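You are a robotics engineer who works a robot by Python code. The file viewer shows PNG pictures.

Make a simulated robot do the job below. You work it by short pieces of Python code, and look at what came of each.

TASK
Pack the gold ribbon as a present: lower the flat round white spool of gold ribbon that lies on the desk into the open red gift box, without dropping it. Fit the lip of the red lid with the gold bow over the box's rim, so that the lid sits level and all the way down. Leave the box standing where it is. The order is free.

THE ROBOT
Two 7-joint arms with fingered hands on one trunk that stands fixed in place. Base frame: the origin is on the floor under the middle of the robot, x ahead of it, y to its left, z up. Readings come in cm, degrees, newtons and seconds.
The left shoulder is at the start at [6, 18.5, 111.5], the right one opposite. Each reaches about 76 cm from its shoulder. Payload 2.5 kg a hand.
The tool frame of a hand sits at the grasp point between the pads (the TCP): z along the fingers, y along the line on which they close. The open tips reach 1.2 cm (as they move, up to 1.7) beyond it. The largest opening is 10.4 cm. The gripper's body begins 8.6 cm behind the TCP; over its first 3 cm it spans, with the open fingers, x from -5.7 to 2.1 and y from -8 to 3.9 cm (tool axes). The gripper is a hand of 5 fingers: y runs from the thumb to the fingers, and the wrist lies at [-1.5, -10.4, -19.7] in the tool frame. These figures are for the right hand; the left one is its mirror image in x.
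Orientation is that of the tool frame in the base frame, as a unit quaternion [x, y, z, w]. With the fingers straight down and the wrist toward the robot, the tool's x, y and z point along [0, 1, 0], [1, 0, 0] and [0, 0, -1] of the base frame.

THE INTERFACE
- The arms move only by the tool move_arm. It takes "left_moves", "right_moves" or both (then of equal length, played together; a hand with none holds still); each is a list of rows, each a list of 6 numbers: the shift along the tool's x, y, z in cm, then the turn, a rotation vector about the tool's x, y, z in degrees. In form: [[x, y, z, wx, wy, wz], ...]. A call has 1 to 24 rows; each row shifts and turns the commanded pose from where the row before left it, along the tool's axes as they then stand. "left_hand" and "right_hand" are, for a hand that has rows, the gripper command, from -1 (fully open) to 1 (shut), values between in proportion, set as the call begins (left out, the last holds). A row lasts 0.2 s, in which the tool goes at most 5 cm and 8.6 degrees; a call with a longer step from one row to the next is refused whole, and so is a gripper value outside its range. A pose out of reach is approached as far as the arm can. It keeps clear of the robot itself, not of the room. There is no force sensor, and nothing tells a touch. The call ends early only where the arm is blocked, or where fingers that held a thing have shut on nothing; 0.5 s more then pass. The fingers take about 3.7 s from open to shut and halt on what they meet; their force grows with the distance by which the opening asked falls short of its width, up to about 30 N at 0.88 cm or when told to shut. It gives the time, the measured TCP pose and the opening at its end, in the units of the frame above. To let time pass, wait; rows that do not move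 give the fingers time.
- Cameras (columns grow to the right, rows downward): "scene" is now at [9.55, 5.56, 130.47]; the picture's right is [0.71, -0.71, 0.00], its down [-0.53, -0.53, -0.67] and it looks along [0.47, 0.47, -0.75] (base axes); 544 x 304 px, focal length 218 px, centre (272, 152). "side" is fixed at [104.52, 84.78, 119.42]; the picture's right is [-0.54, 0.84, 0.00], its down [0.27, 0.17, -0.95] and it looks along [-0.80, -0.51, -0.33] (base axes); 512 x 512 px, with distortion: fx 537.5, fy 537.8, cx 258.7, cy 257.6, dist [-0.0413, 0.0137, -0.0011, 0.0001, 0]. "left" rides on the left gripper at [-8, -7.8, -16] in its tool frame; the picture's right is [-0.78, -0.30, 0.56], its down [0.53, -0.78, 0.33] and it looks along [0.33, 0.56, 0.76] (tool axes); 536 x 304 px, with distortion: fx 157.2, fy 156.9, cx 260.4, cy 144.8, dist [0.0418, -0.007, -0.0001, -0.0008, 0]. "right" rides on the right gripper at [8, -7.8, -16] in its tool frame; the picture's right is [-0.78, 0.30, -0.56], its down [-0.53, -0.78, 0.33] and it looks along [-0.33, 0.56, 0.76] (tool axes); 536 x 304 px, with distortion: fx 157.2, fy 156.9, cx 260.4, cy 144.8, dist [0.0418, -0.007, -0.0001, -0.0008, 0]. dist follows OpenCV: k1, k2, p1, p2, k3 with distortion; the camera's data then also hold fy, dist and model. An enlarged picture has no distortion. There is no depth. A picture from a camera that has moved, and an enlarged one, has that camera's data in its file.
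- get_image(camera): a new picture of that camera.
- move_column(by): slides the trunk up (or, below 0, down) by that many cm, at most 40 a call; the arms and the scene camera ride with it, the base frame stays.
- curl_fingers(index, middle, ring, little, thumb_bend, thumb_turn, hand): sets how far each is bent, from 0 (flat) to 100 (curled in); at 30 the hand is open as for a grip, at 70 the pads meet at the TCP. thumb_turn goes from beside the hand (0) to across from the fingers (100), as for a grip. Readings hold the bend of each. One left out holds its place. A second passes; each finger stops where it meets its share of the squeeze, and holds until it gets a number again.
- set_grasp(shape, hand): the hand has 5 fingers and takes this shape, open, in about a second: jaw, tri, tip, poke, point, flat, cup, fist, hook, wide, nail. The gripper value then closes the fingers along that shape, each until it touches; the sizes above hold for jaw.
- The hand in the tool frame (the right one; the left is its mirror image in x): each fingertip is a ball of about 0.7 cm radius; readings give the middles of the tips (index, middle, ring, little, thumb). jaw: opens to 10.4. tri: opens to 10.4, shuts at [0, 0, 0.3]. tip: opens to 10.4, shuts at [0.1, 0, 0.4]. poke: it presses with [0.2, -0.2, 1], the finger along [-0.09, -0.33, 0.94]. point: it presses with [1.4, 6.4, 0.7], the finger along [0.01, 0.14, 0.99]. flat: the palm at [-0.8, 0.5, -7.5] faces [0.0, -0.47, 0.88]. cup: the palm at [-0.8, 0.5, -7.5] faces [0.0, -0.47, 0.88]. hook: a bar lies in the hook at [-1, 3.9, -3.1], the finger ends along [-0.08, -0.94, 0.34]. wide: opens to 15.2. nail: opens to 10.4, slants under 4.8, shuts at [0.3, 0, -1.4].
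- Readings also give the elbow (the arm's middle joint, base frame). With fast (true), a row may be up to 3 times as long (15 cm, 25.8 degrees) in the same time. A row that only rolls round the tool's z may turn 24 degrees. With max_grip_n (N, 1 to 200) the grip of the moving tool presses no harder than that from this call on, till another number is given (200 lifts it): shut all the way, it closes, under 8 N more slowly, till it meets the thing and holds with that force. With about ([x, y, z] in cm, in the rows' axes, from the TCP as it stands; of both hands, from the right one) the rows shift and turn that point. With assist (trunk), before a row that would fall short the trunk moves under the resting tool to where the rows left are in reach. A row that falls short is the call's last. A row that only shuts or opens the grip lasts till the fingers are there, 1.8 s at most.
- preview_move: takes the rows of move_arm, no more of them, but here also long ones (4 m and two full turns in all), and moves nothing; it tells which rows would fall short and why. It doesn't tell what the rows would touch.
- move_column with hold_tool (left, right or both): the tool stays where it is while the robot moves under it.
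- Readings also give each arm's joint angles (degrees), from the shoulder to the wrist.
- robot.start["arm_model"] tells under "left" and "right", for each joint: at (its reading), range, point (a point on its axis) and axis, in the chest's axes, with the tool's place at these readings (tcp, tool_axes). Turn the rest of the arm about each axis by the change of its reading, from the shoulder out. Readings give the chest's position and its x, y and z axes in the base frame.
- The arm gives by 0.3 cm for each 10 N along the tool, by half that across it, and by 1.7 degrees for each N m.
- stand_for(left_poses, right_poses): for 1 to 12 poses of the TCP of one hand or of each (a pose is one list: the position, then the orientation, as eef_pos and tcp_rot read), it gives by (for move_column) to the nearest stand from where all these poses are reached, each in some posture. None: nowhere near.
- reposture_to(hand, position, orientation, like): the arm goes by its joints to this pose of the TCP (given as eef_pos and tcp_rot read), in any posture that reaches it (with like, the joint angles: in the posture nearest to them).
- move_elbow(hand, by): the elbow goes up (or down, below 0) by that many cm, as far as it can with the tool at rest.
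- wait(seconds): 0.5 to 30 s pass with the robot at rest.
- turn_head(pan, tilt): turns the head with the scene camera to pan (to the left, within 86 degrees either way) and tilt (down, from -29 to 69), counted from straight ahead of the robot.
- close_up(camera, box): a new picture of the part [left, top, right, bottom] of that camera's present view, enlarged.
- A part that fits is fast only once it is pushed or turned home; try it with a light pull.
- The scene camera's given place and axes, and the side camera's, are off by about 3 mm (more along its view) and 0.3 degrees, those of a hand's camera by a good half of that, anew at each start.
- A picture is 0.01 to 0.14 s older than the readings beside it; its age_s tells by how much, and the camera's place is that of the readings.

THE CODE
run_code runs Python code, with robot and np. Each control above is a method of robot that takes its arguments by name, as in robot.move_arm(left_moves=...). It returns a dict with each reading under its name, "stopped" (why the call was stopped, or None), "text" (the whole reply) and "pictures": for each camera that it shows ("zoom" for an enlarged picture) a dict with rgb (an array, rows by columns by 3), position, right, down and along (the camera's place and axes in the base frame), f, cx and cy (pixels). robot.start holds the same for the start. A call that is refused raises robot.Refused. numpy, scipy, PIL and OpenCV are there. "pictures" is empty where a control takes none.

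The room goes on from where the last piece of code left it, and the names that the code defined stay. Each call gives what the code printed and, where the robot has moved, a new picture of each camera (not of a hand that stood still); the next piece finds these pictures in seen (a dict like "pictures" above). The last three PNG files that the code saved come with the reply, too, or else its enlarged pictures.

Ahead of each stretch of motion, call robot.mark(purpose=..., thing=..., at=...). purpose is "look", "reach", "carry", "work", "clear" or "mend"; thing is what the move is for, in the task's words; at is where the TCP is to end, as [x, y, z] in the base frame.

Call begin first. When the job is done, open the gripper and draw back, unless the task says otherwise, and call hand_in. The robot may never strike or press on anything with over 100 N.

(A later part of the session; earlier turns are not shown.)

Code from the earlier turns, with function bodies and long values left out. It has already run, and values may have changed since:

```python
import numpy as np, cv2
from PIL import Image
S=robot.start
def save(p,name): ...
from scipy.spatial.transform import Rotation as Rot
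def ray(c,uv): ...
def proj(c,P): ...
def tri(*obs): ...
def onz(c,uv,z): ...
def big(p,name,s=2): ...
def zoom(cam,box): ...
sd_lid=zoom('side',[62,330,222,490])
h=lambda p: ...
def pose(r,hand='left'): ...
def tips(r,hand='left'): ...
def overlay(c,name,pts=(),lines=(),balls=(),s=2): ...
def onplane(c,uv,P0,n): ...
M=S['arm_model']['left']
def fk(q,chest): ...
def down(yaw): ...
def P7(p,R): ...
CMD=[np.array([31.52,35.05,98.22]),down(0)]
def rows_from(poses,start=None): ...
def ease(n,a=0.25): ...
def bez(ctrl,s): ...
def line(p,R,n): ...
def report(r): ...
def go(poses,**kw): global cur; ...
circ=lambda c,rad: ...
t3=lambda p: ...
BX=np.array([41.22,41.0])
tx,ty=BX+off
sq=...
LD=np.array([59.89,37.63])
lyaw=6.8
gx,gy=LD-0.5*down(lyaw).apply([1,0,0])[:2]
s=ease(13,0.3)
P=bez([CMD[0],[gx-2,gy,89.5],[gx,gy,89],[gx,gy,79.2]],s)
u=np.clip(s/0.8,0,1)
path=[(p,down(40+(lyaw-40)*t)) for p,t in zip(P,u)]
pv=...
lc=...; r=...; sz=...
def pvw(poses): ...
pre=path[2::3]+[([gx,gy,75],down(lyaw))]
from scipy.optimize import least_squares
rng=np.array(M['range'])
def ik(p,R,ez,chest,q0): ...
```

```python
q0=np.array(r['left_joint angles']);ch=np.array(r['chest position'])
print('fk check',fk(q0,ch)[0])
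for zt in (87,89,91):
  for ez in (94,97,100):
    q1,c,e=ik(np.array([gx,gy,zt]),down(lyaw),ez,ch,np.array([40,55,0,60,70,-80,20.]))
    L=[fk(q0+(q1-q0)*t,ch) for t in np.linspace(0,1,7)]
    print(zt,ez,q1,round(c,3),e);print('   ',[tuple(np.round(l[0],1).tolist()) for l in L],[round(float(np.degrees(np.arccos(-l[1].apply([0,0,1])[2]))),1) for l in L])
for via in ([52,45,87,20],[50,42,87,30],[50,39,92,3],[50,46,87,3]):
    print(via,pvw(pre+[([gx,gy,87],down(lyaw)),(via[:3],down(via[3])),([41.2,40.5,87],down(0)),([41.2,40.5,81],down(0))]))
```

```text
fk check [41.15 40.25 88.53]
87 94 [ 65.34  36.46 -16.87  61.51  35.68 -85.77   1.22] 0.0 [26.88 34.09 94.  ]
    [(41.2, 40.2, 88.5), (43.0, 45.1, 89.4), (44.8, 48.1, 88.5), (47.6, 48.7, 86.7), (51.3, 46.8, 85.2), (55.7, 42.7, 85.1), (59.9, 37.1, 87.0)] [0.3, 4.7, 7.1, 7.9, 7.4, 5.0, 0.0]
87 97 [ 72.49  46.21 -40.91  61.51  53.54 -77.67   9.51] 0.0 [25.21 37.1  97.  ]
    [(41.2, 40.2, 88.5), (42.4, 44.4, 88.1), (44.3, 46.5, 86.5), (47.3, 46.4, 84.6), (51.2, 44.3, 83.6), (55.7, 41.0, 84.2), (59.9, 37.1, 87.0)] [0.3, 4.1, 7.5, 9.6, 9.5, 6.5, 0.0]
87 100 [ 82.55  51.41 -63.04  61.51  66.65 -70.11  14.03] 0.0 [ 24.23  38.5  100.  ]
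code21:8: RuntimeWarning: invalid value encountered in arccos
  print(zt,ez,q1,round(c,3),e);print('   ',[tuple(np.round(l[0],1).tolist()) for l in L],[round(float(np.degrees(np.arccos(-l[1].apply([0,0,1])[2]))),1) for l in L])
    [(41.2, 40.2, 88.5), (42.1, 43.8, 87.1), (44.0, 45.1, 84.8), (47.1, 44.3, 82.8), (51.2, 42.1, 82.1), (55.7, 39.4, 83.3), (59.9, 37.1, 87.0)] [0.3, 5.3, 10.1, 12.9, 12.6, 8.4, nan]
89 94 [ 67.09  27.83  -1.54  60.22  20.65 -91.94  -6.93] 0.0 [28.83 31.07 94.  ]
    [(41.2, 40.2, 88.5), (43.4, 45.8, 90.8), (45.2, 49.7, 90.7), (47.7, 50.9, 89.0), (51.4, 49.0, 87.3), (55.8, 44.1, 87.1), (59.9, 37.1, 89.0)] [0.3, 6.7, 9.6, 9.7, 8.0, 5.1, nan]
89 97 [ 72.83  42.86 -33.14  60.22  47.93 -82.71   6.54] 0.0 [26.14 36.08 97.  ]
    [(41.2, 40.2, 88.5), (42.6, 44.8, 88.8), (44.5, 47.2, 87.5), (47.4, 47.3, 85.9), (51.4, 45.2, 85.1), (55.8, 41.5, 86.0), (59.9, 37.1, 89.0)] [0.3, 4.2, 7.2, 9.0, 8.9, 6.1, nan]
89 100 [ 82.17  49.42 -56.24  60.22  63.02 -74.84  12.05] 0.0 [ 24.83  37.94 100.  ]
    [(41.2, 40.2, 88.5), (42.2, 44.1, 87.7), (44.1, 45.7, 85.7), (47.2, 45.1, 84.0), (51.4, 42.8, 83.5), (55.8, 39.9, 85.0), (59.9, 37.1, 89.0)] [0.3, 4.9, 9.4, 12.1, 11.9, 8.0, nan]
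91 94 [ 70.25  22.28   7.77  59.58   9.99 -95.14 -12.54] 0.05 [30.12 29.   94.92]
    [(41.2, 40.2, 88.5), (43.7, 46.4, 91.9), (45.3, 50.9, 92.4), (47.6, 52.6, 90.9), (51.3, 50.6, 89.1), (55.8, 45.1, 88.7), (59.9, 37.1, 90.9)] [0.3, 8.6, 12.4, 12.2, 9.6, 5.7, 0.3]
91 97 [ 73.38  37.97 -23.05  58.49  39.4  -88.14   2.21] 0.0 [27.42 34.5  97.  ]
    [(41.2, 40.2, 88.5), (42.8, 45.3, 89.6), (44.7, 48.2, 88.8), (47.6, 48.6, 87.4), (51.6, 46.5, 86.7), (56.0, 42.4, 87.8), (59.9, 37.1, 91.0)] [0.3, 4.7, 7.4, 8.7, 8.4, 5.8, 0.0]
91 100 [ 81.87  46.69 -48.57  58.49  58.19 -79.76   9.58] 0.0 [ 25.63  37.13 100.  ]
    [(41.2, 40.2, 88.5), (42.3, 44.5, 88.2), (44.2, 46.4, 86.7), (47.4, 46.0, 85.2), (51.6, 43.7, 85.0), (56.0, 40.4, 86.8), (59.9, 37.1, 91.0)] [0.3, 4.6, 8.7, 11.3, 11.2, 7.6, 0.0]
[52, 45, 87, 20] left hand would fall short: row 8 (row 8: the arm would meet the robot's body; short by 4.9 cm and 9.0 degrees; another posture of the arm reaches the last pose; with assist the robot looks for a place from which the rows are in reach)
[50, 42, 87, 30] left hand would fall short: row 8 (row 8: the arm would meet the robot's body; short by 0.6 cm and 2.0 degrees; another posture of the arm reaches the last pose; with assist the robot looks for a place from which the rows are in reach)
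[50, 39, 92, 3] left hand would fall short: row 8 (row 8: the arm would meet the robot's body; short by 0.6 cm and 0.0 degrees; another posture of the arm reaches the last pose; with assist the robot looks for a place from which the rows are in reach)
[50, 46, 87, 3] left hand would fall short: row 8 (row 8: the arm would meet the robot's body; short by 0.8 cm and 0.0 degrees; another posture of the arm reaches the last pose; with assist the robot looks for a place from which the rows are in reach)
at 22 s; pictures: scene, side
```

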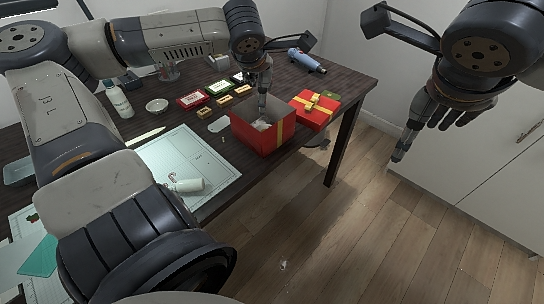

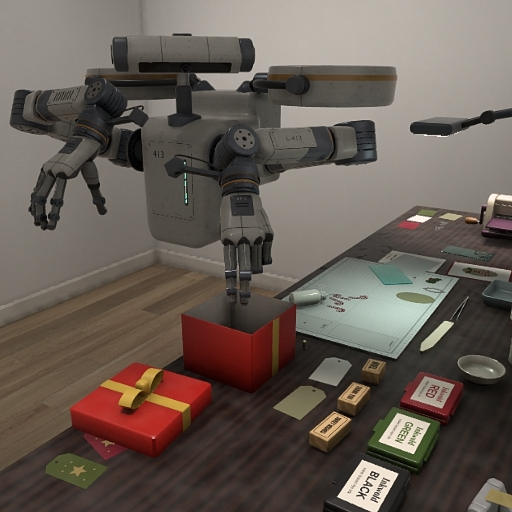

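```python
post=[([gx,gy,75],down(lyaw)),([gx,gy,87],down(lyaw)),([41.2,40.5,87],down(0)),([41.2,40.5,81],down(0))]
for x,y,z,yw in [(41.1,40.16,88.5,6.8),(41.1,40.16,88.5,0),(42.5,39.9,89,6.8),(44,39.6,89,6.8),(42,42,89,6.8),(42,44,90,6.8),(44,45,90,6.8),(42,40,93,6.8),(41.1,43,89,0)]:
    print(x,y,z,yw,pvw([([x,y,z],down(yw)),([55.2,37.75,88.4],down(lyaw)),([gx,gy,82],down(lyaw))]+post))
```

```text
41.1 40.16 88.5 6.8 every row is in reach
41.1 40.16 88.5 0 every row is in reach
42.5 39.9 89 6.8 every row is in reach
44 39.6 89 6.8 left hand would fall short: row 4, 6 (row 4: joint 1, 2 at its end (1 is at the shoulder); short by 0.3 cm and 0.0 degrees; another posture of the arm reaches the last pose; with assist the robot looks for a place from which the rows are in reach)
42 42 89 6.8 every row is in reach
42 44 90 6.8 every row is in reach
44 45 90 6.8 left hand would fall short: row 4, 6 (row 4: joint 1, 2 at its end (1 is at the shoulder); short by 0.3 cm and 0.0 degrees; another posture of the arm reaches the last pose; with assist the robot looks for a place from which the rows are in reach)
42 40 93 6.8 left hand would fall short: row 4, 6 (row 4: joint 1, 2 at its end (1 is at the shoulder); short by 0.3 cm and 0.0 degrees; another posture of the arm reaches the last pose; with assist the robot looks for a place from which the rows are in reach)
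41.1 43 89 0 every row is in reach
at 22 s; pictures: scene, side
```

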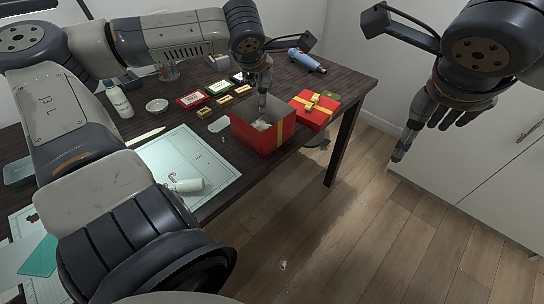

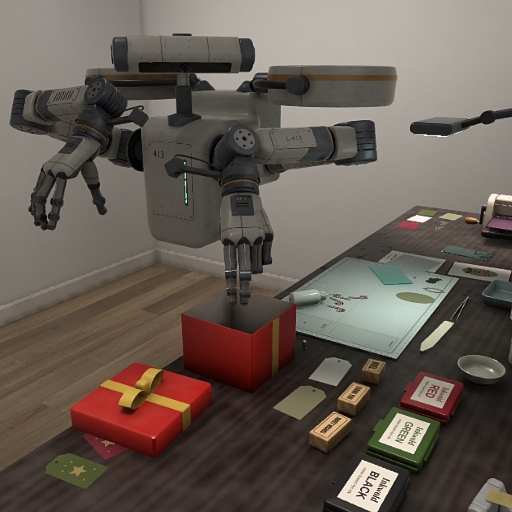

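```python
v=np.array([0.03,0.07,0.15,0.4,1.2,2.2,3,3,3,3,3,3,2.4,1.6,1.0,0.4]);s=np.cumsum(v)/v.sum()
P=bez([CMD[0],[gx-2,gy,89.5],[gx,gy,89],[gx,gy,79.2]],s)
u=np.clip(np.arange(1,len(v)+1)/4,0,1)
path=[(p,down(40+(lyaw-40)*t)) for p,t in zip(P,u)]
t=pvw(path+post);print(t)
if 'every row is in reach' in t:
    robot.mark(purpose='reach',thing='red lid with the gold bow',at=[float(gx),float(gy),75.2])
    r=robot.set_grasp(shape='wide',hand='left');report(r)
    r=go(path)
    sd=zoom('side',[55,290,235,470]);sz=zoom('scene',[255,70,375,145]);lc=zoom('left',[190,90,370,270])
    for c_,n_,s_ in ((sd,'a.png',2),(sz,'b.png',3),(lc,'c.png',3)): overlay(c_,n_,lines=[sq(LD,13.9,77.9,lyaw)],balls=tips(r),s=s_)
    print(pvw(post))
```

```text
every row is in reach
stopped None clock 22.7
pos [41.19 40.14 88.46] cmd [41.1  40.16 88.5 ] rot err(base) [ 0.06 -0.15  0.1 ]
width 14.93 bend [15.0, 18.0, 20.0, 14.0, 0.0, 100.0]
tips tool [[-0.65, 8.1, -1.25], [1.13, 8.08, -1.06], [2.96, 7.44, -1.19], [4.68, 6.94, -2.89], [0.12, -8.32, -1.44]]
tips base [[47.8, 44.86, 89.73], [46.64, 46.21, 89.54], [44.97, 47.2, 89.67], [43.48, 48.19, 91.36], [34.74, 34.87, 89.88]]
joints [-2.2, 101.6, 9.4, 116.2, 68.7, -77.7, 71.1] elbow [8.19, 44.89, 107.25] chest [0.03, 0.01, 101.46]
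stopped None clock 26.4
pos [59.79 37.25 79.15] cmd [59.95 37.13 79.2 ] rot err(base) [ 0.09 -0.08  0.01]
width 15.19 bend [14.0, 16.0, 13.0, 0.0, 0.0, 100.0]
tips tool [[-0.6, 8.17, -1.46], [1.07, 8.32, -1.25], [2.65, 8.31, -1.73], [4.47, 7.68, -3.62], [0.0, -8.46, -1.48]]
tips base [[67.97, 37.62, 80.62], [67.92, 39.3, 80.41], [67.72, 40.86, 80.9], [66.88, 42.59, 82.79], [51.39, 36.24, 80.62]]
joints [57.3, 42.8, -29.5, 62.8, 45.7, -71.4, 7.5] elbow [24.3, 36.11, 91.87] chest [0.06, 0.01, 101.65]
every row is in reach
at 26 s; pictures: scene, left, side, a.png, b.png, c.png
```

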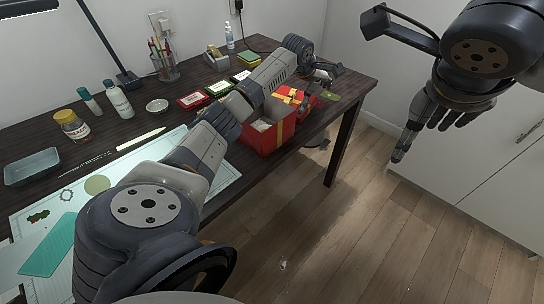

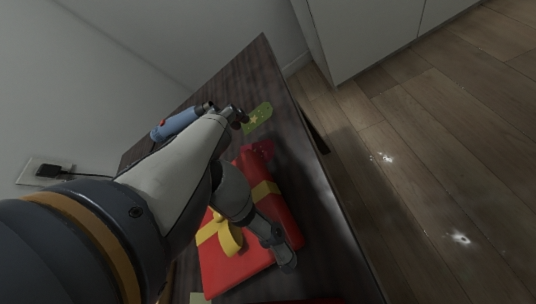

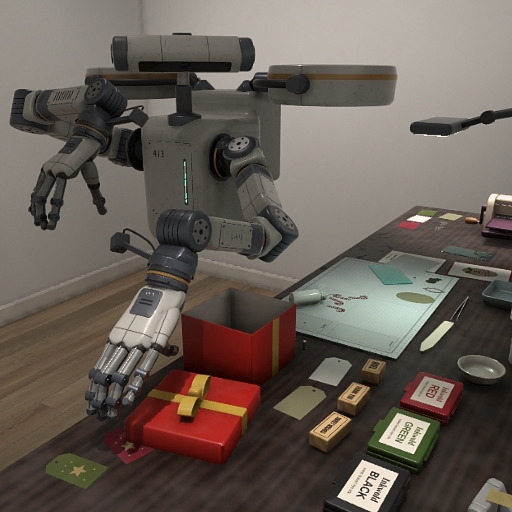

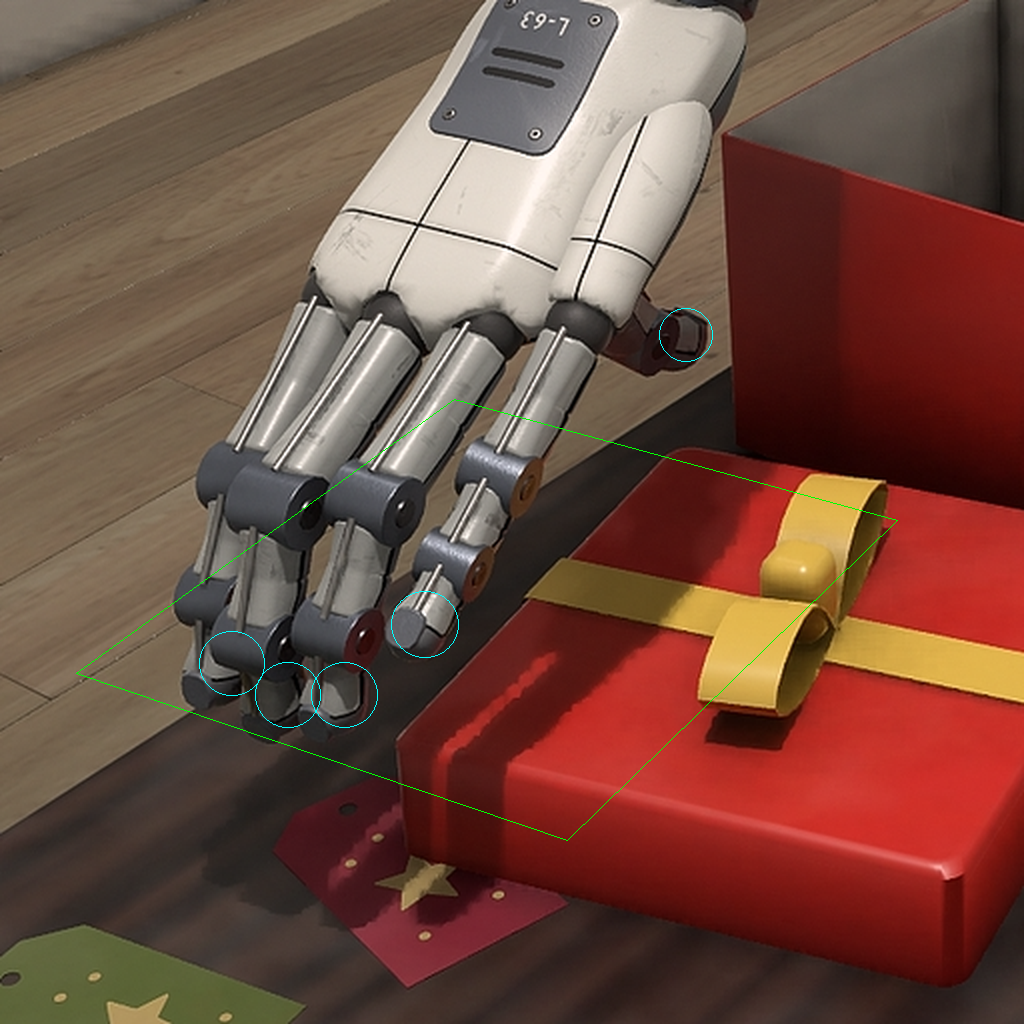

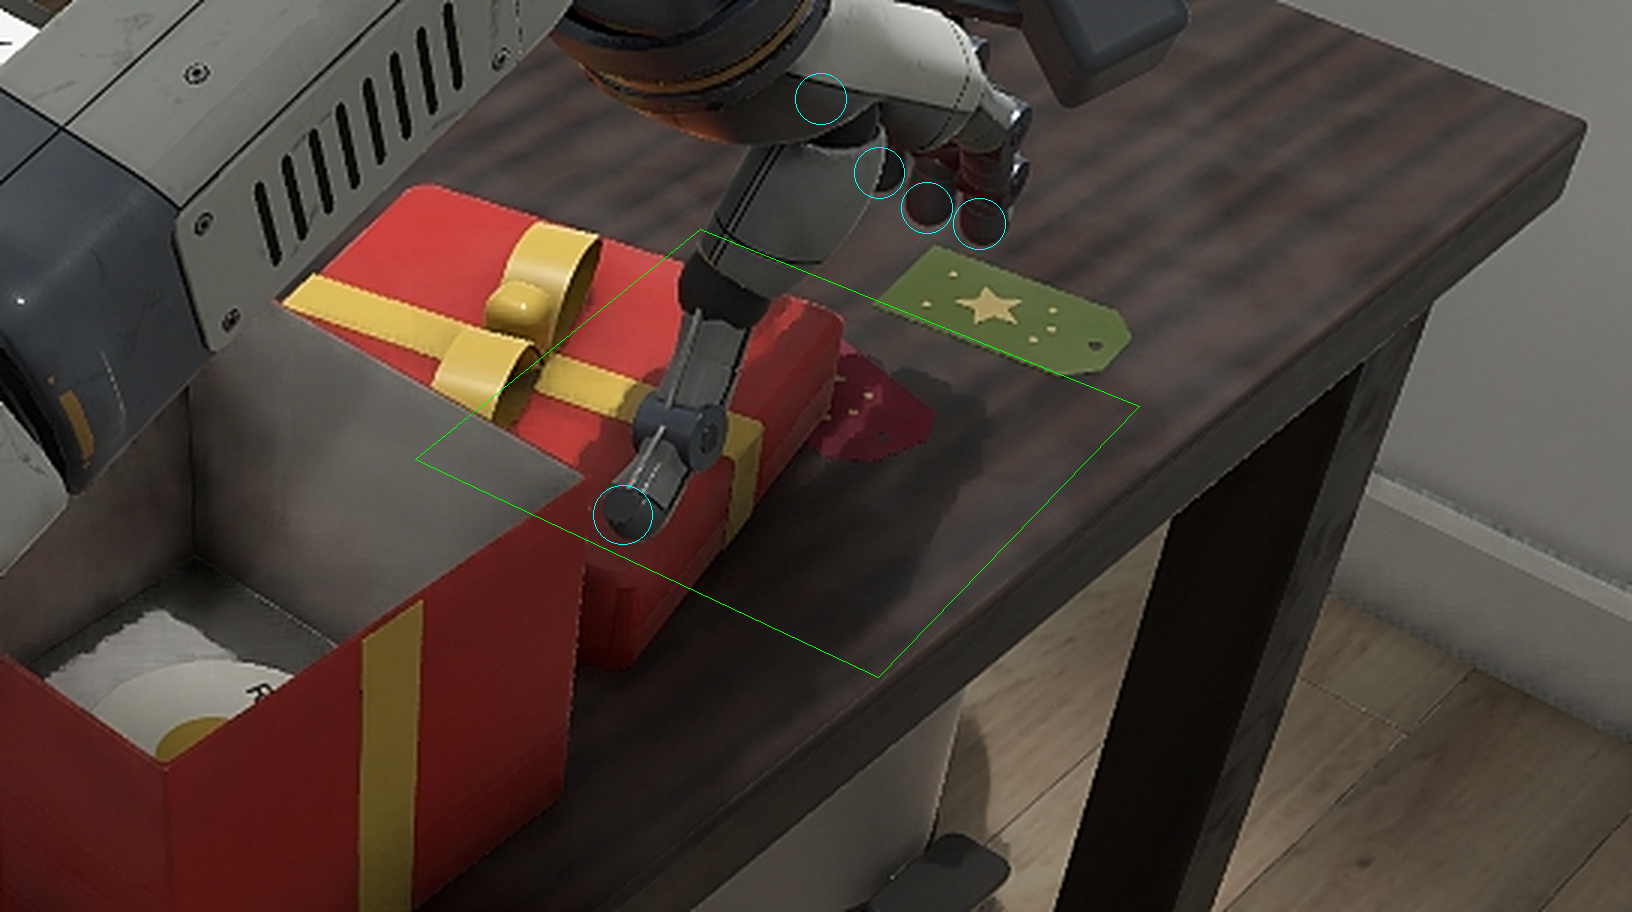

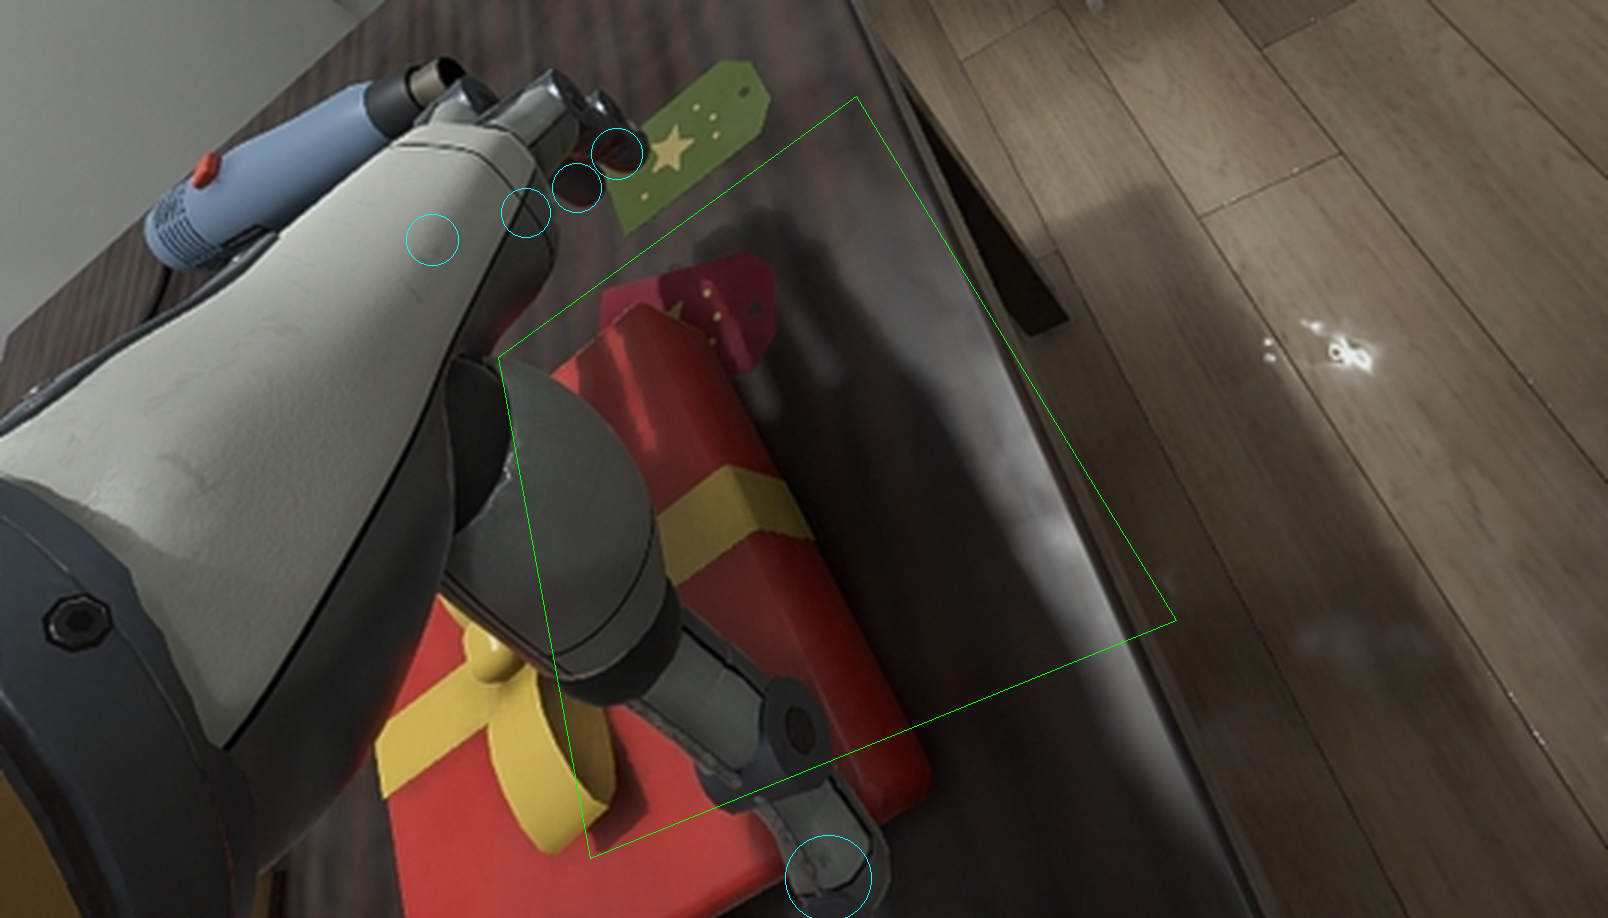

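```python
print(r['text'])
sd2=zoom('side',[110,315,275,480]);overlay(sd2,'a.png',lines=[sq(BX,13,84.5,0.2),sq(BX,13,74.88,0.2)])
sz2=zoom('scene',[222,72,382,162]);overlay(sz2,'b.png',lines=[sq(BX,13,84.5,0.2)],s=3)
now=robot.get_image(camera='side')['pictures']['side']
A=np.asarray(S['pictures']['side']['rgb']);B=np.asarray(now['rgb'])
Image.fromarray(np.vstack([A[190:],B[190:]]).astype(np.uint8)).resize((1024,1288),Image.LANCZOS).save('c.png')
```

```text
clock: 26.4
left_eef_pos: [59.79, 37.25, 79.15]
left_tcp_rot: [0.664, 0.748, 0.001, 0.0]
left_width: 15.19
left_shape: wide
left_bend: [14.0, 16.0, 13.0, 0.0, 0.0, 100.0]
left_fingertips: [[-0.6, 8.17, -1.46], [1.07, 8.32, -1.25], [2.65, 8.31, -1.73], [4.47, 7.68, -3.62], [0.0, -8.46, -1.48]]
left_joint angles: [57.3, 42.8, -29.5, 62.8, 45.7, -71.4, 7.5]
left_elbow: [24.3, 36.11, 91.87]
right_eef_pos: [43.64, 7.58, 95.39]
right_tcp_rot: [0.708, 0.707, 0.0, 0.0]
right_width: 10.35
right_shape: jaw
right_bend: [30.0, 30.0, 30.0, 30.0, 30.0, 97.0]
right_fingertips: [[0.6, 5.88, 0.24], [-1.05, 5.87, 0.41], [-2.81, 5.95, 0.01], [-4.2, 5.67, -1.93], [-0.02, -5.85, 0.29]]
right_joint angles: [111.9, 6.9, -85.1, 94.2, -104.8, 94.0, -93.8]
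right_elbow: [30.91, -19.95, 111.81]
left joints allow a turn about the tool's z of: [40.0, -80.0]
trunk travel left (down, up): [-41.0, 53.0]
chest position: [0.06, 0.01, 101.65]
chest axes: [[1.0, 0.0, 0.0], [0.0, 1.0, 0.0], [0.0, 0.0, 1.0]]
head pan, tilt: [45.1, 48.2]
at 26 s; pictures: a.png, b.png, c.png
```

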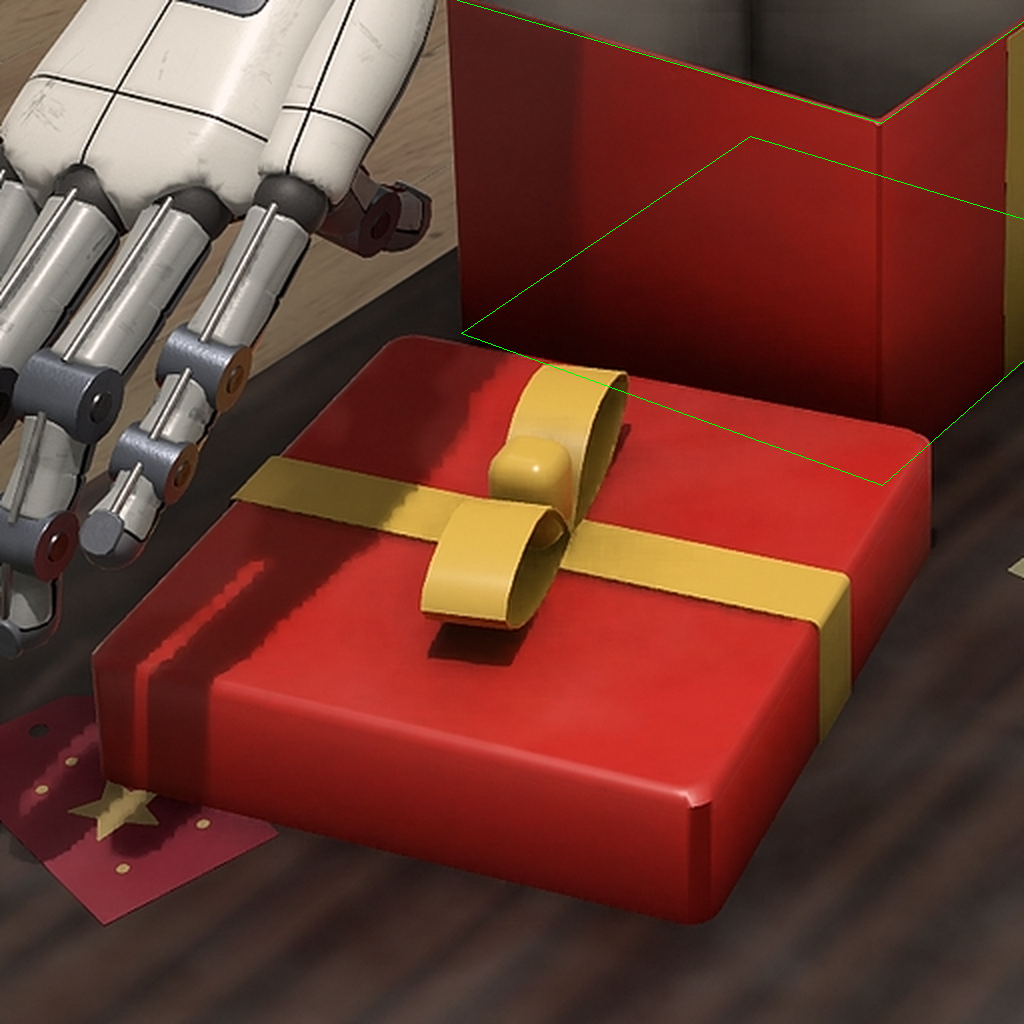

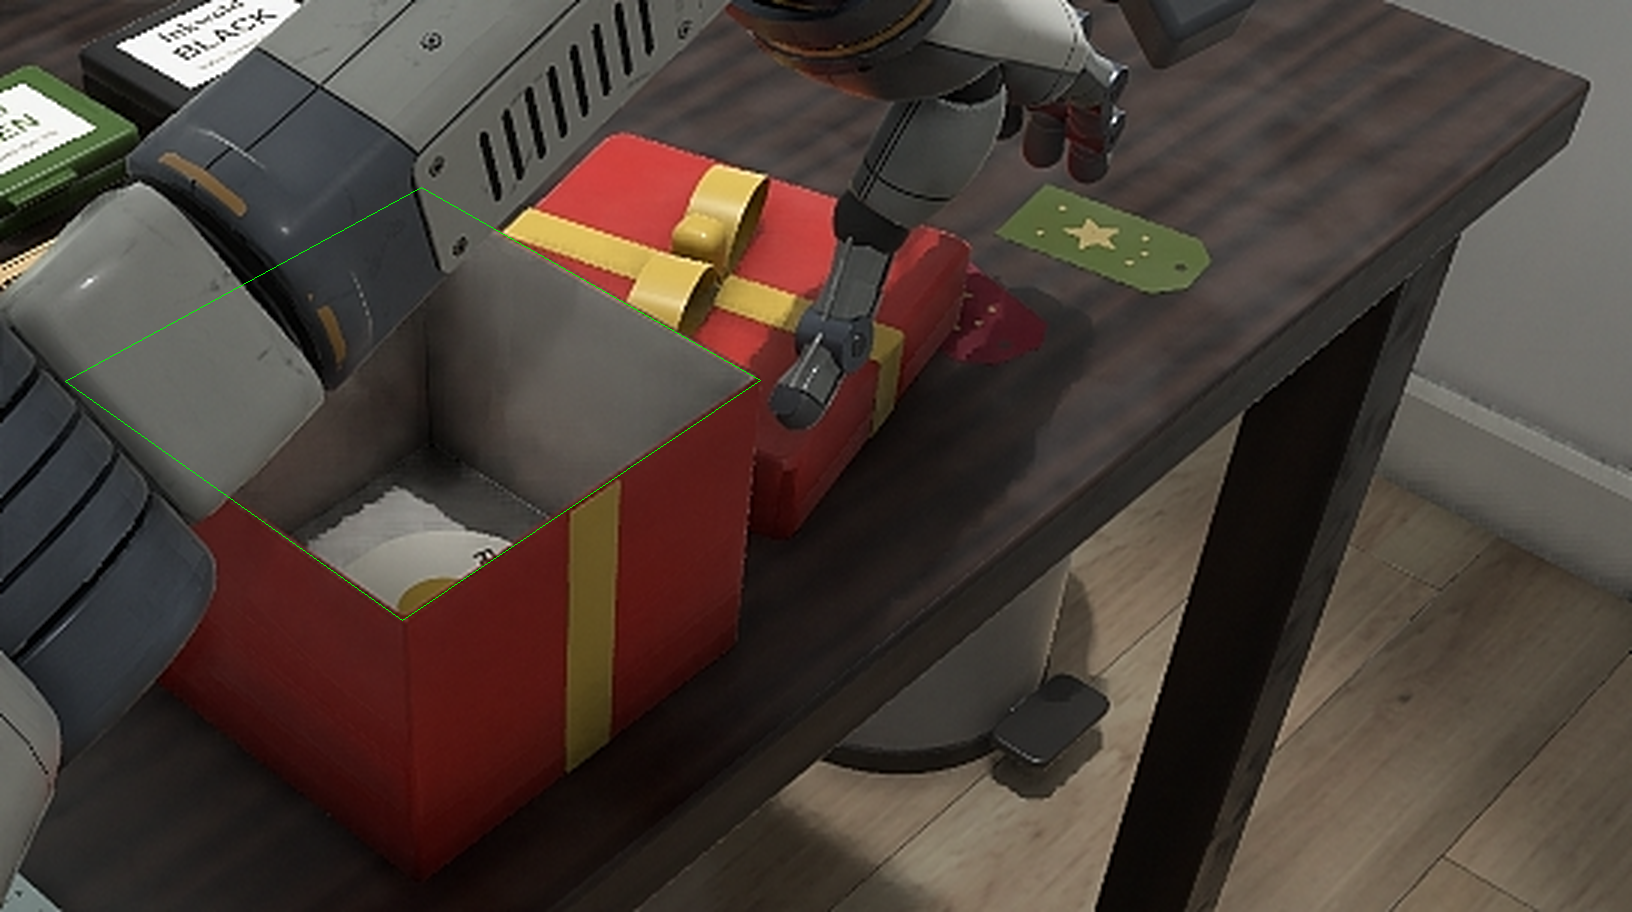

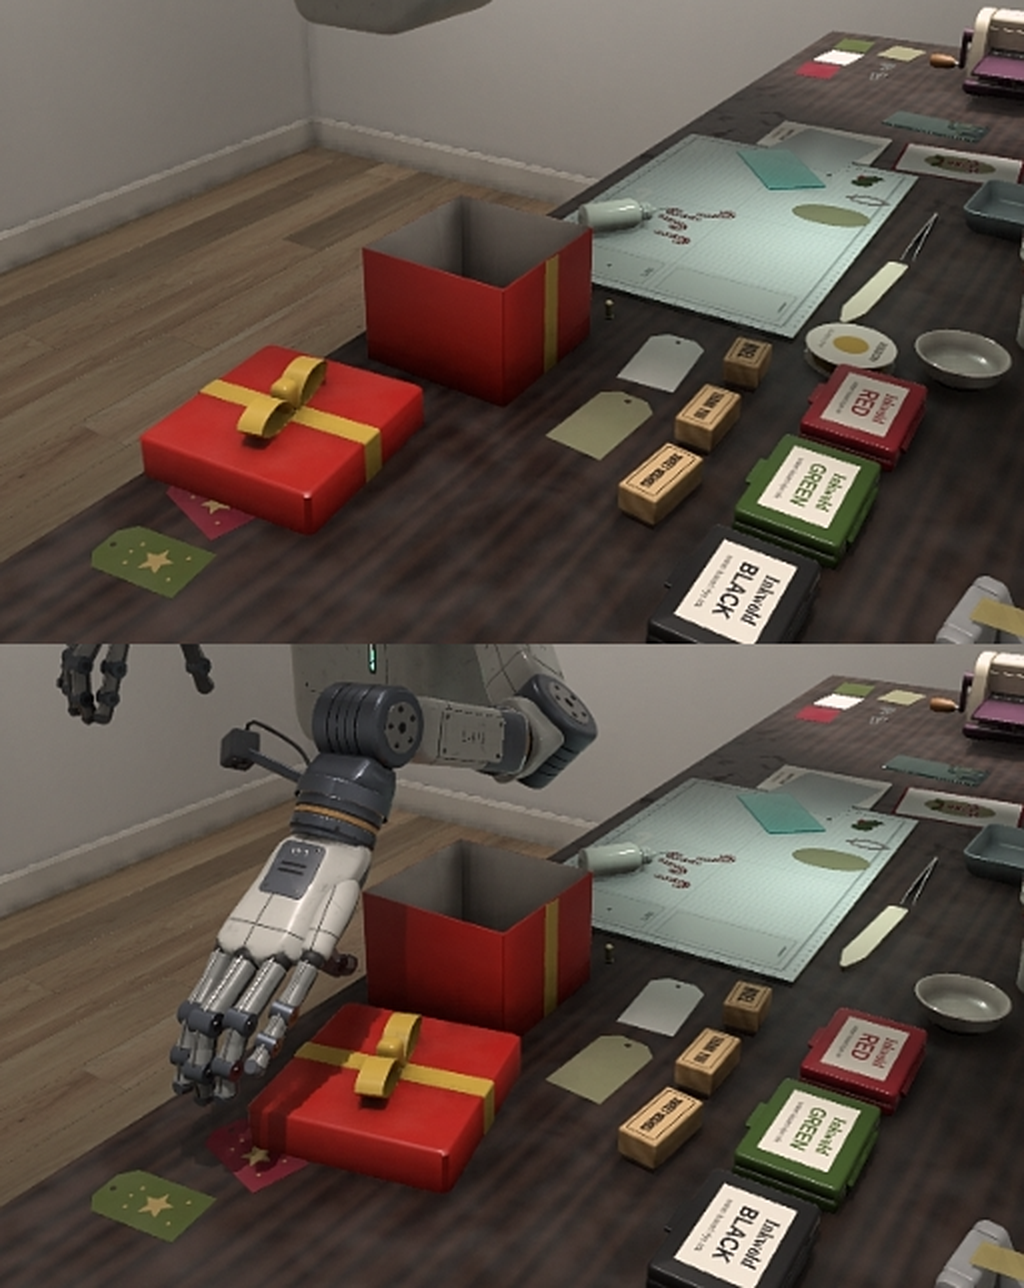

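```python
print('old',[onz(sd_lid,h(q),77.92) for q in [(771,519),(819,473),(245,355),(302,315)]])
E=np.array([onz(sd2,h(q),77.9) for q in [(817,624),(849,577),(232,498),(273,457)]]);print(E)
c=E.mean(0);d=(E[0]+E[1]-E[2]-E[3])/2;print(c,np.linalg.norm(d),np.degrees(np.arctan2(d[1],d[0]))-90)
for p,q in [((527,208),(817,624)),((503,233),(849,577)),((903,330),(232,498)),((716,165),(505,619)),((769,178),(421,609))]:
    print(tri((sz2,t3(p)),(sd2,h(q))))
print('tag old',[onz(sd_lid,h(q),75.03) for q in [(281,828),(139,679),(302,771),(225,691)]])
print('tag new',[onz(sd,h(q),75.03) for q in [(407,987),(273,850),(425,936),(351,863)]])
```

```text
old [array([59.98, 44.7 , 77.92]), array([58.19, 44.5 , 77.92]), array([61.56, 30.84, 77.92]), array([59.72, 30.65, 77.92])]
[[56.57 51.69 77.9 ]
 [54.84 51.34 77.9 ]
 [59.72 38.16 77.9 ]
 [58.02 37.79 77.9 ]]
[57.29 44.75 77.9 ] 13.903672180952094 13.147536988710812
(array([56.45, 51.71, 77.85]), [0.09, 0.09])
(array([54.77, 51.3 , 77.85]), [0.01, 0.01])
(array([59.83, 38.26, 78.  ]), [0.01, 0.01])
(array([61.31, 47.47, 79.26]), [0.13, 0.13])
(array([61.97, 45.75, 79.23]), [0.08, 0.08])
tag old [array([69.58, 40.42, 75.03]), array([68.04, 34.56, 75.03]), array([68.22, 39.51, 75.03]), array([67.36, 36.34, 75.03])]
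tag new [array([68.73, 43.1 , 75.03]), array([67.14, 37.23, 75.03]), array([67.37, 42.25, 75.03]), array([66.51, 39.06, 75.03])]
at 26 s; pictures: none, as the robot has not moved
```

```python
LD=np.array([57.29,44.75]);lyaw=13.15
def jac(q,ch):
    t,Q,pts=fk(q,ch);J=np.zeros((6,7))
    for i in range(7):
        dq=np.zeros(7);dq[i]=0.01
        t2,Q2,_=fk(q+dq,ch);J[:,i]=np.r_[t2-t,20*(Q2*Q.inv()).as_rotvec()]/0.01
    return t,Q,pts,J
def sim(q,poses,ch,k=0,rest=None,it=3):
    q=np.array(q,float);out=[]
    for p,R in poses:
        for _ in range(it):
            t,Q,pts,J=jac(q,ch);e=np.r_[np.array(p)-t,20*(R*Q.inv()).as_rotvec()]
            free=np.ones(7)
            for rep in range(2):
                Jf=J*free;Ji=Jf.T@np.linalg.inv(Jf@Jf.T+1e-5*np.eye(6));dq=Ji@e
                if k: dq+=free*((np.eye(7)-Ji@Jf)@(free*k*(rest-q)))
                bad=(q+dq<rng[:,0])|(q+dq>rng[:,1])
                if not bad.any(): break
                free[bad]=0
            q=np.clip(q+dq,rng[:,0],rng[:,1])
        out.append(q.copy())
    return np.array(out)
ch=np.array([0,0,101.5])
def seg(a,b,Ra,Rb,n):
    rv=(Rb*Ra.inv()).as_rotvec();return [(np.array(a)+(np.array(b)-np.array(a))*t,Rot.from_rotvec(rv*t)*Ra) for t in np.arange(1,n+1)/n]
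s_=ease(24,0.25);P_=bez([[27.03,66.9,76.22],[27.03,66.9,90],[29,63,97],[tx,ty,97],[tx,ty,87.8]],s_);u_=np.clip((s_-0.06)/0.94,0,1)
carry=[(p,down(145-105*t)) for p,t in zip(P_,u_)]
s_=ease(22,0.2);P_=bez([[31.52,35.05,98.22],[29,55,97],[27.03,66.9,94],[27.03,66.9,82]],s_);reach=[(p,down(145*t)) for p,t in zip(P_,s_)]
data=[([-16.5,80.1,66.8,123.3,92.1,-104,25],reach,[-57.6,105.6,39.1,46.9,75.4,-96.3,112.8]),
([-65.6,109.8,26.3,45.1,91.2,-83.6,116.8],carry,[-1.6,100.6,8.1,116.9,67.4,-77.7,71.5]),
([-1.6,100.6,8.1,116.9,67.4,-77.7,71.5],seg([tx,ty,87.8],[tx,ty,76.7],down(40),down(40),11),[-24.2,99.7,7.2,117.2,50.4,-62.6,86.3]),
([-24.2,99.7,7.2,117.2,50.4,-62.6,86.3],seg([tx,ty,76.7],[tx,ty,88.5],down(40),down(40),8),[-2.2,101.7,9.5,116.2,68.7,-77.8,71.1]),
([-2.2,101.7,9.5,116.2,68.7,-77.8,71.1],path,[57.3,42.8,-29.5,62.8,45.7,-71.4,7.5])]
for a_,ps,b_ in data:
    o=sim(a_,ps,ch);print(o[-1].round(1),b_)
print(o.round(0))
p,R=pose(r)
for nm,a_,b_ in [('thumb ip -x face',(856,347),None)]:
    print(nm,R.inv().apply(onplane(sz2,t3(a_),p+R.apply([-0.9,0,0]),R.apply([1,0,0]))-p))
print('thumb ip',R.inv().apply(onplane(lc,t3((797,730)),p+R.apply([-0.9,0,0]),R.apply([1,0,0]))-p))
```

```text
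[-64.9 103.8  52.3  46.9  69.2 -99.1 112. ] [-57.6, 105.6, 39.1, 46.9, 75.4, -96.3, 112.8]
[-11.5  96.   21.  116.5  65.  -82.1  69.4] [-1.6, 100.6, 8.1, 116.9, 67.4, -77.7, 71.5]
[-24.9 100.3   7.5 117.   50.8 -62.1  86.5] [-24.2, 99.7, 7.2, 117.2, 50.4, -62.6, 86.3]
[ -2.1 101.8   9.3 116.2  69.  -77.6  71. ] [-2.2, 101.7, 9.5, 116.2, 68.7, -77.8, 71.1]
[ 57.8  42.7 -29.7  62.4  45.8 -71.4   7.3] [57.3, 42.8, -29.5, 62.8, 45.7, -71.4, 7.5]
[[  9.  92.   4. 116.  66. -81.  57.]
 [ 16.  72.  12. 114.  58. -95.  38.]
 [ 13.  71.  16. 112.  62. -92.  28.]
 [ 14.  70.  17. 109.  67. -90.  18.]
 [ 19.  72.   9. 107.  67. -88.  19.]
 [ 32.  73.  -5. 103.  67. -86.  20.]
 [ 45.  67. -15.  97.  62. -88.  18.]
 [ 52.  60. -20.  91.  58. -89.  16.]
 [ 58.  55. -24.  83.  53. -89.  13.]
 [ 63.  50. -27.  75.  50. -87.  11.]
 [ 65.  46. -29.  68.  48. -83.   8.]
 [ 64.  44. -29.  64.  46. -78.   7.]
 [ 61.  43. -30.  63.  46. -75.   7.]
 [ 59.  43. -30.  63.  46. -73.   7.]
 [ 58.  43. -30.  63.  46. -72.   7.]
 [ 58.  43. -30.  62.  46. -71.   7.]]
thumb ip -x face [-0.9  -6.48 -2.92]
thumb ip [-0.9  -6.43 -2.57]
at 26 s; pictures: none, as the robot has not moved
```

```python
def grip(yaw,tilt=10): return down(yaw)*Rot.from_euler('y',-tilt,degrees=True)
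def mkpath(tilt):
    s=ease(17,0.25)
    P=bez([CMD[0],[59.3,38,83],[LD[0],LD[1]-2,83.4],[LD[0],LD[1],83.2]],s)
    return [(p,grip(6.8+(lyaw+90-6.8)*t,tilt*t)) for p,t in zip(P,s)]
ch=np.array(r['chest position'])
for tilt in (8,10,13):
    pth=mkpath(tilt);G=grip(lyaw+90,tilt);Gb=grip(90.2,tilt)
    rest=seg([*LD,83.2],[*LD,79.4],G,G,3)+seg([*LD,79.4],[*LD,90.5],G,G,6)+seg([*LD,90.5],[*BX,90.5],G,Gb,8)+seg([*BX,90.5],[*BX,86],Gb,Gb,3)
    o=sim(r['left_joint angles'],pth+rest,ch)
    print(tilt,np.abs(np.diff(o,axis=0)).max(0));
    for i in (8,16,19,25,29,33,36): print('  ',o[i].round(0),fk(o[i],ch)[2][3],np.linalg.norm(fk(o[i],ch)[0]-(pth+rest)[i][0]).round(2))
    print(pvw(pth+[rest[2],rest[8],rest[16],rest[-1]]))
print(np.linalg.norm(np.array(rows_from(mkpath(10)))[:,3:],axis=1).max())
def boxlines(c,a,b,z0,z1,yaw):
    Rz=Rot.from_euler('z',yaw,degrees=True);C=Rz.apply(np.array([[a,b,0],[a,-b,0],[-a,-b,0],[-a,b,0],[a,b,0]])/2)+[c[0],c[1],0]
    return [C+[0,0,z0],C+[0,0,z1]]+[np.array([k+[0,0,z0],k+[0,0,z1]]) for k in C[:4]]
kb=zoom('side',[153,352,239,438]);overlay(kb,'a.png',lines=boxlines(LD,1.6,1.6,77.9,80.15,lyaw))
```

```text
8 [ 69.81   9.01 111.81  23.98  84.33  17.61  40.36]
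   [ 62.  39. -31.  66.  19. -92.  60.] [26.09 34.55 93.01] 0.0
   [  76.   27.  -33.   35.    2. -100.   92.] [30.26 29.88 97.37] 0.0
   [ 72.  27. -33.  34.   2. -96.  94.] [29.95 29.74 95.62] 0.0
   [  88.   25.  -35.   28.    0. -103.   86.] [ 31.03  28.95 102.25] 0.0
   [ 135.   46. -146.   80.   86.  -87.  120.] [ 21.09  37.17 114.25] 0.0
   [ 150.   64. -146.  109.   76.  -98.  123.] [ 13.87  42.38 111.77] 0.0
   [ 143.   66. -147.  111.   71.  -94.  128.] [ 14.52  42.77 110.2 ] 0.0
every row is in reach
10 [17.9  15.99 61.12 17.95 55.71  3.42 20.43]
   [ 61.  39. -31.  67.  19. -92.  60.] [25.82 34.77 92.82] 0.0
   [  73.   29.  -32.   41.    2. -101.   93.] [29.69 30.6  96.31] 0.0
   [ 69.  28. -32.  40.   2. -97.  96.] [29.3  30.46 94.57] 0.0
   [  84.   27.  -34.   35.    1. -105.   88.] [ 30.6   29.91 100.86] 0.0
   [ 104.   59.  -94.   82.   58. -108.  115.] [ 21.36  40.53 105.38] 0.0
   [ 107.   75.  -92.  110.   61. -114.  118.] [ 14.72  44.04 104.19] 0.0
   [ 102.   76.  -96.  112.   58. -108.  123.] [ 14.28  44.27 103.14] 0.0
every row is in reach
13 [128.5   38.82 203.36  42.35 121.21   6.22  29.75]
   [ 60.  40. -30.  68.  20. -91.  61.] [25.43 35.09 92.53] 0.0
   [  70.   31.  -31.   48.    2. -102.   95.] [28.89 31.45 94.99] 0.0
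   [ 65.  30. -31.  47.   3. -98.  98.] [28.4  31.3  93.28] 0.0
   [  80.   30.  -32.   44.    1. -107.   90.] [29.99 30.96 99.29] 0.0
   [ 140.   -5. -147.    2.   90. -115.   58.] [ 24.42  15.24 121.28] 38.77
   [ 140.   -5. -147.    2.  102. -115.   58.] [ 24.42  15.24 121.28] 37.6
   [ 140.   -5. -147.    2.  103. -115.   58.] [ 24.42  15.24 121.28] 41.69
every row is in reach
7.588643676444432
at 26 s; pictures: scene, side, a.png
```

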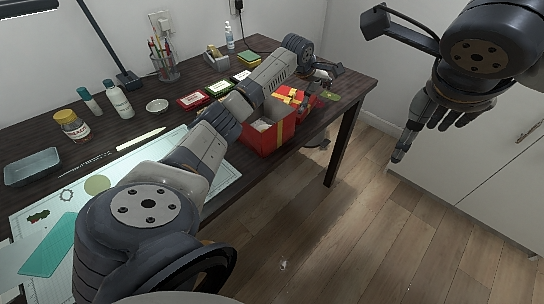

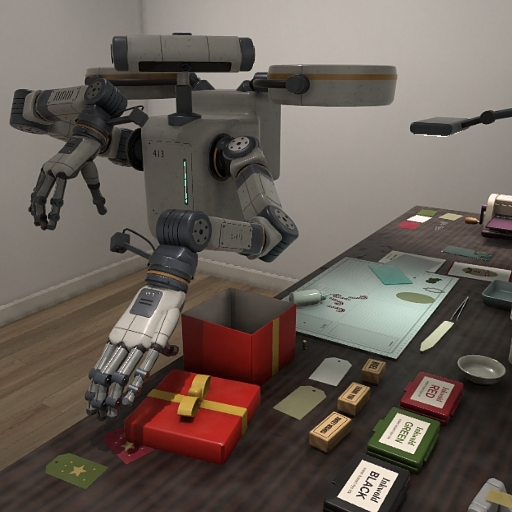

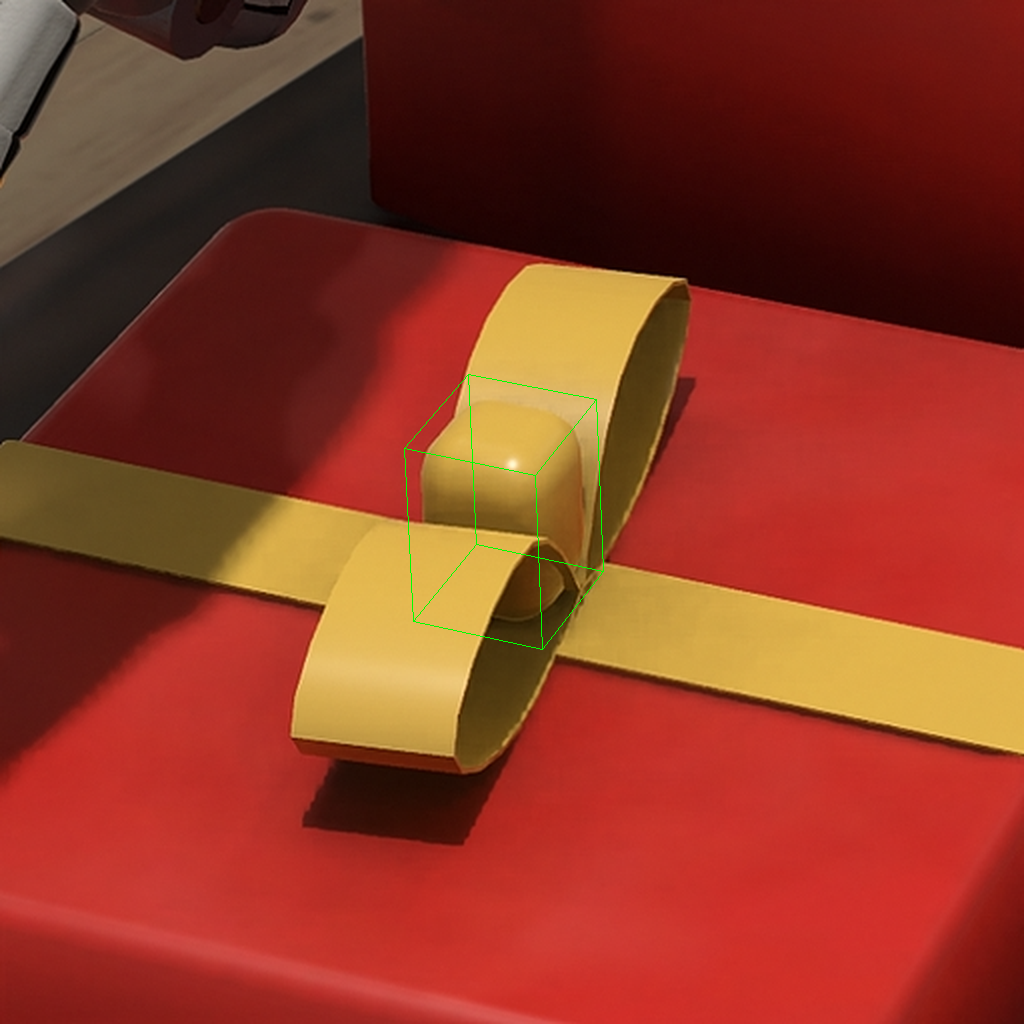

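```python
for tilt in (7,8,10):
    pth=mkpath(tilt);G=grip(lyaw+90,tilt);Gb=grip(90.2,tilt)
    o1=sim(r['left_joint angles'],pth+seg([*LD,83.2],[*LD,79.4],G,G,3),ch)
    ch2=ch+[0,0,11]
    rest=seg([*LD,90.4],[*BX,90.4],G,Gb,12)+seg([*BX,90.4],[*BX,86],Gb,Gb,3)+seg([*BX,86],[*BX,95],Gb,Gb,6)
    o=sim(o1[-1],rest,ch2)
    print(tilt,o1[-1].round(0),np.abs(np.diff(o,axis=0)).max(0))
    for i in (0,3,7,11,14,17,20): print('  ',o[i].round(0),fk(o[i],ch2)[2][3],np.linalg.norm(fk(o[i],ch2)[0]-rest[i][0]).round(2))
    print(pvw(pth+[([*LD,79.4],G),([*BX,79.4],Gb),([*BX,75],Gb)]))
```

```text
7 [ 74.  26. -34.  31.   2. -95.  94.] [ 9.51 10.95 18.53  9.7  18.84  4.03 11.89]
   [  67.   30.  -32.   44.    4. -101.   94.] [ 28.79  31.11 105.06] 0.0
   [  55.   38.  -28.   69.    8. -111.   94.] [ 24.98  34.48 101.69] 0.0
   [  53.   57.  -43.   92.   32. -113.  109.] [ 19.63  40.35 104.18] 0.0
   [  43.   68.  -39.  110.   39. -113.  115.] [ 14.91  43.04 105.38] 0.0
   [  37.   67.  -42.  108.   36. -107.  118.] [ 14.4   42.85 104.23] 0.0
   [  43.   68.  -39.  110.   40. -113.  115.] [ 14.92  43.04 105.4 ] 0.0
   [  69.   73.  -61.  110.   51. -114.  117.] [ 15.34  43.82 110.09] 0.0
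every row is in reach
8 [ 72.  27. -33.  34.   2. -96.  94.] [ 9.01  8.95 11.72  9.25 13.62  3.79  9.17]
   [  66.   31.  -32.   47.    4. -102.   94.] [ 28.49  31.39 104.66] 0.0
   [  54.   39.  -28.   70.    8. -111.   95.] [ 24.71  34.64 101.47] 0.0
   [  48.   54.  -35.   93.   27. -115.  106.] [ 19.5   39.75 102.59] 0.0
   [  38.   66.  -33.  111.   37. -114.  113.] [ 14.65  42.79 104.31] 0.0
   [  32.   65.  -35.  109.   34. -108.  117.] [ 14.    42.58 103.14] 0.0
   [  38.   66.  -33.  111.   37. -114.  113.] [ 14.67  42.79 104.33] 0.0
   [  62.   73.  -54.  111.   48. -115.  116.] [ 15.15  43.78 109.19] 0.0
every row is in reach
10 [ 69.  28. -32.  40.   2. -97.  96.] [ 8.52  8.56 10.32  8.52 12.41  3.39  8.57]
   [  64.   32.  -31.   51.    4. -102.   96.] [ 27.92  31.89 103.92] 0.0
   [  53.   39.  -27.   73.    8. -110.   96.] [ 24.18  34.94 101.04] 0.0
   [  45.   54.  -33.   95.   25. -114.  107.] [ 18.97  39.86 102.13] 0.0
   [  32.   65.  -26.  113.   33. -114.  112.] [ 14.11  42.56 103.17] 0.0
   [  26.   64.  -28.  111.   30. -108.  116.] [ 13.31  42.32 101.99] 0.0
   [  32.   65.  -26.  113.   34. -115.  112.] [ 14.14  42.56 103.19] 0.0
   [  55.   72.  -46.  113.   46. -115.  116.] [ 14.68  43.8  108.29] 0.0
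every row is in reach
at 26 s; pictures: scene, side
```

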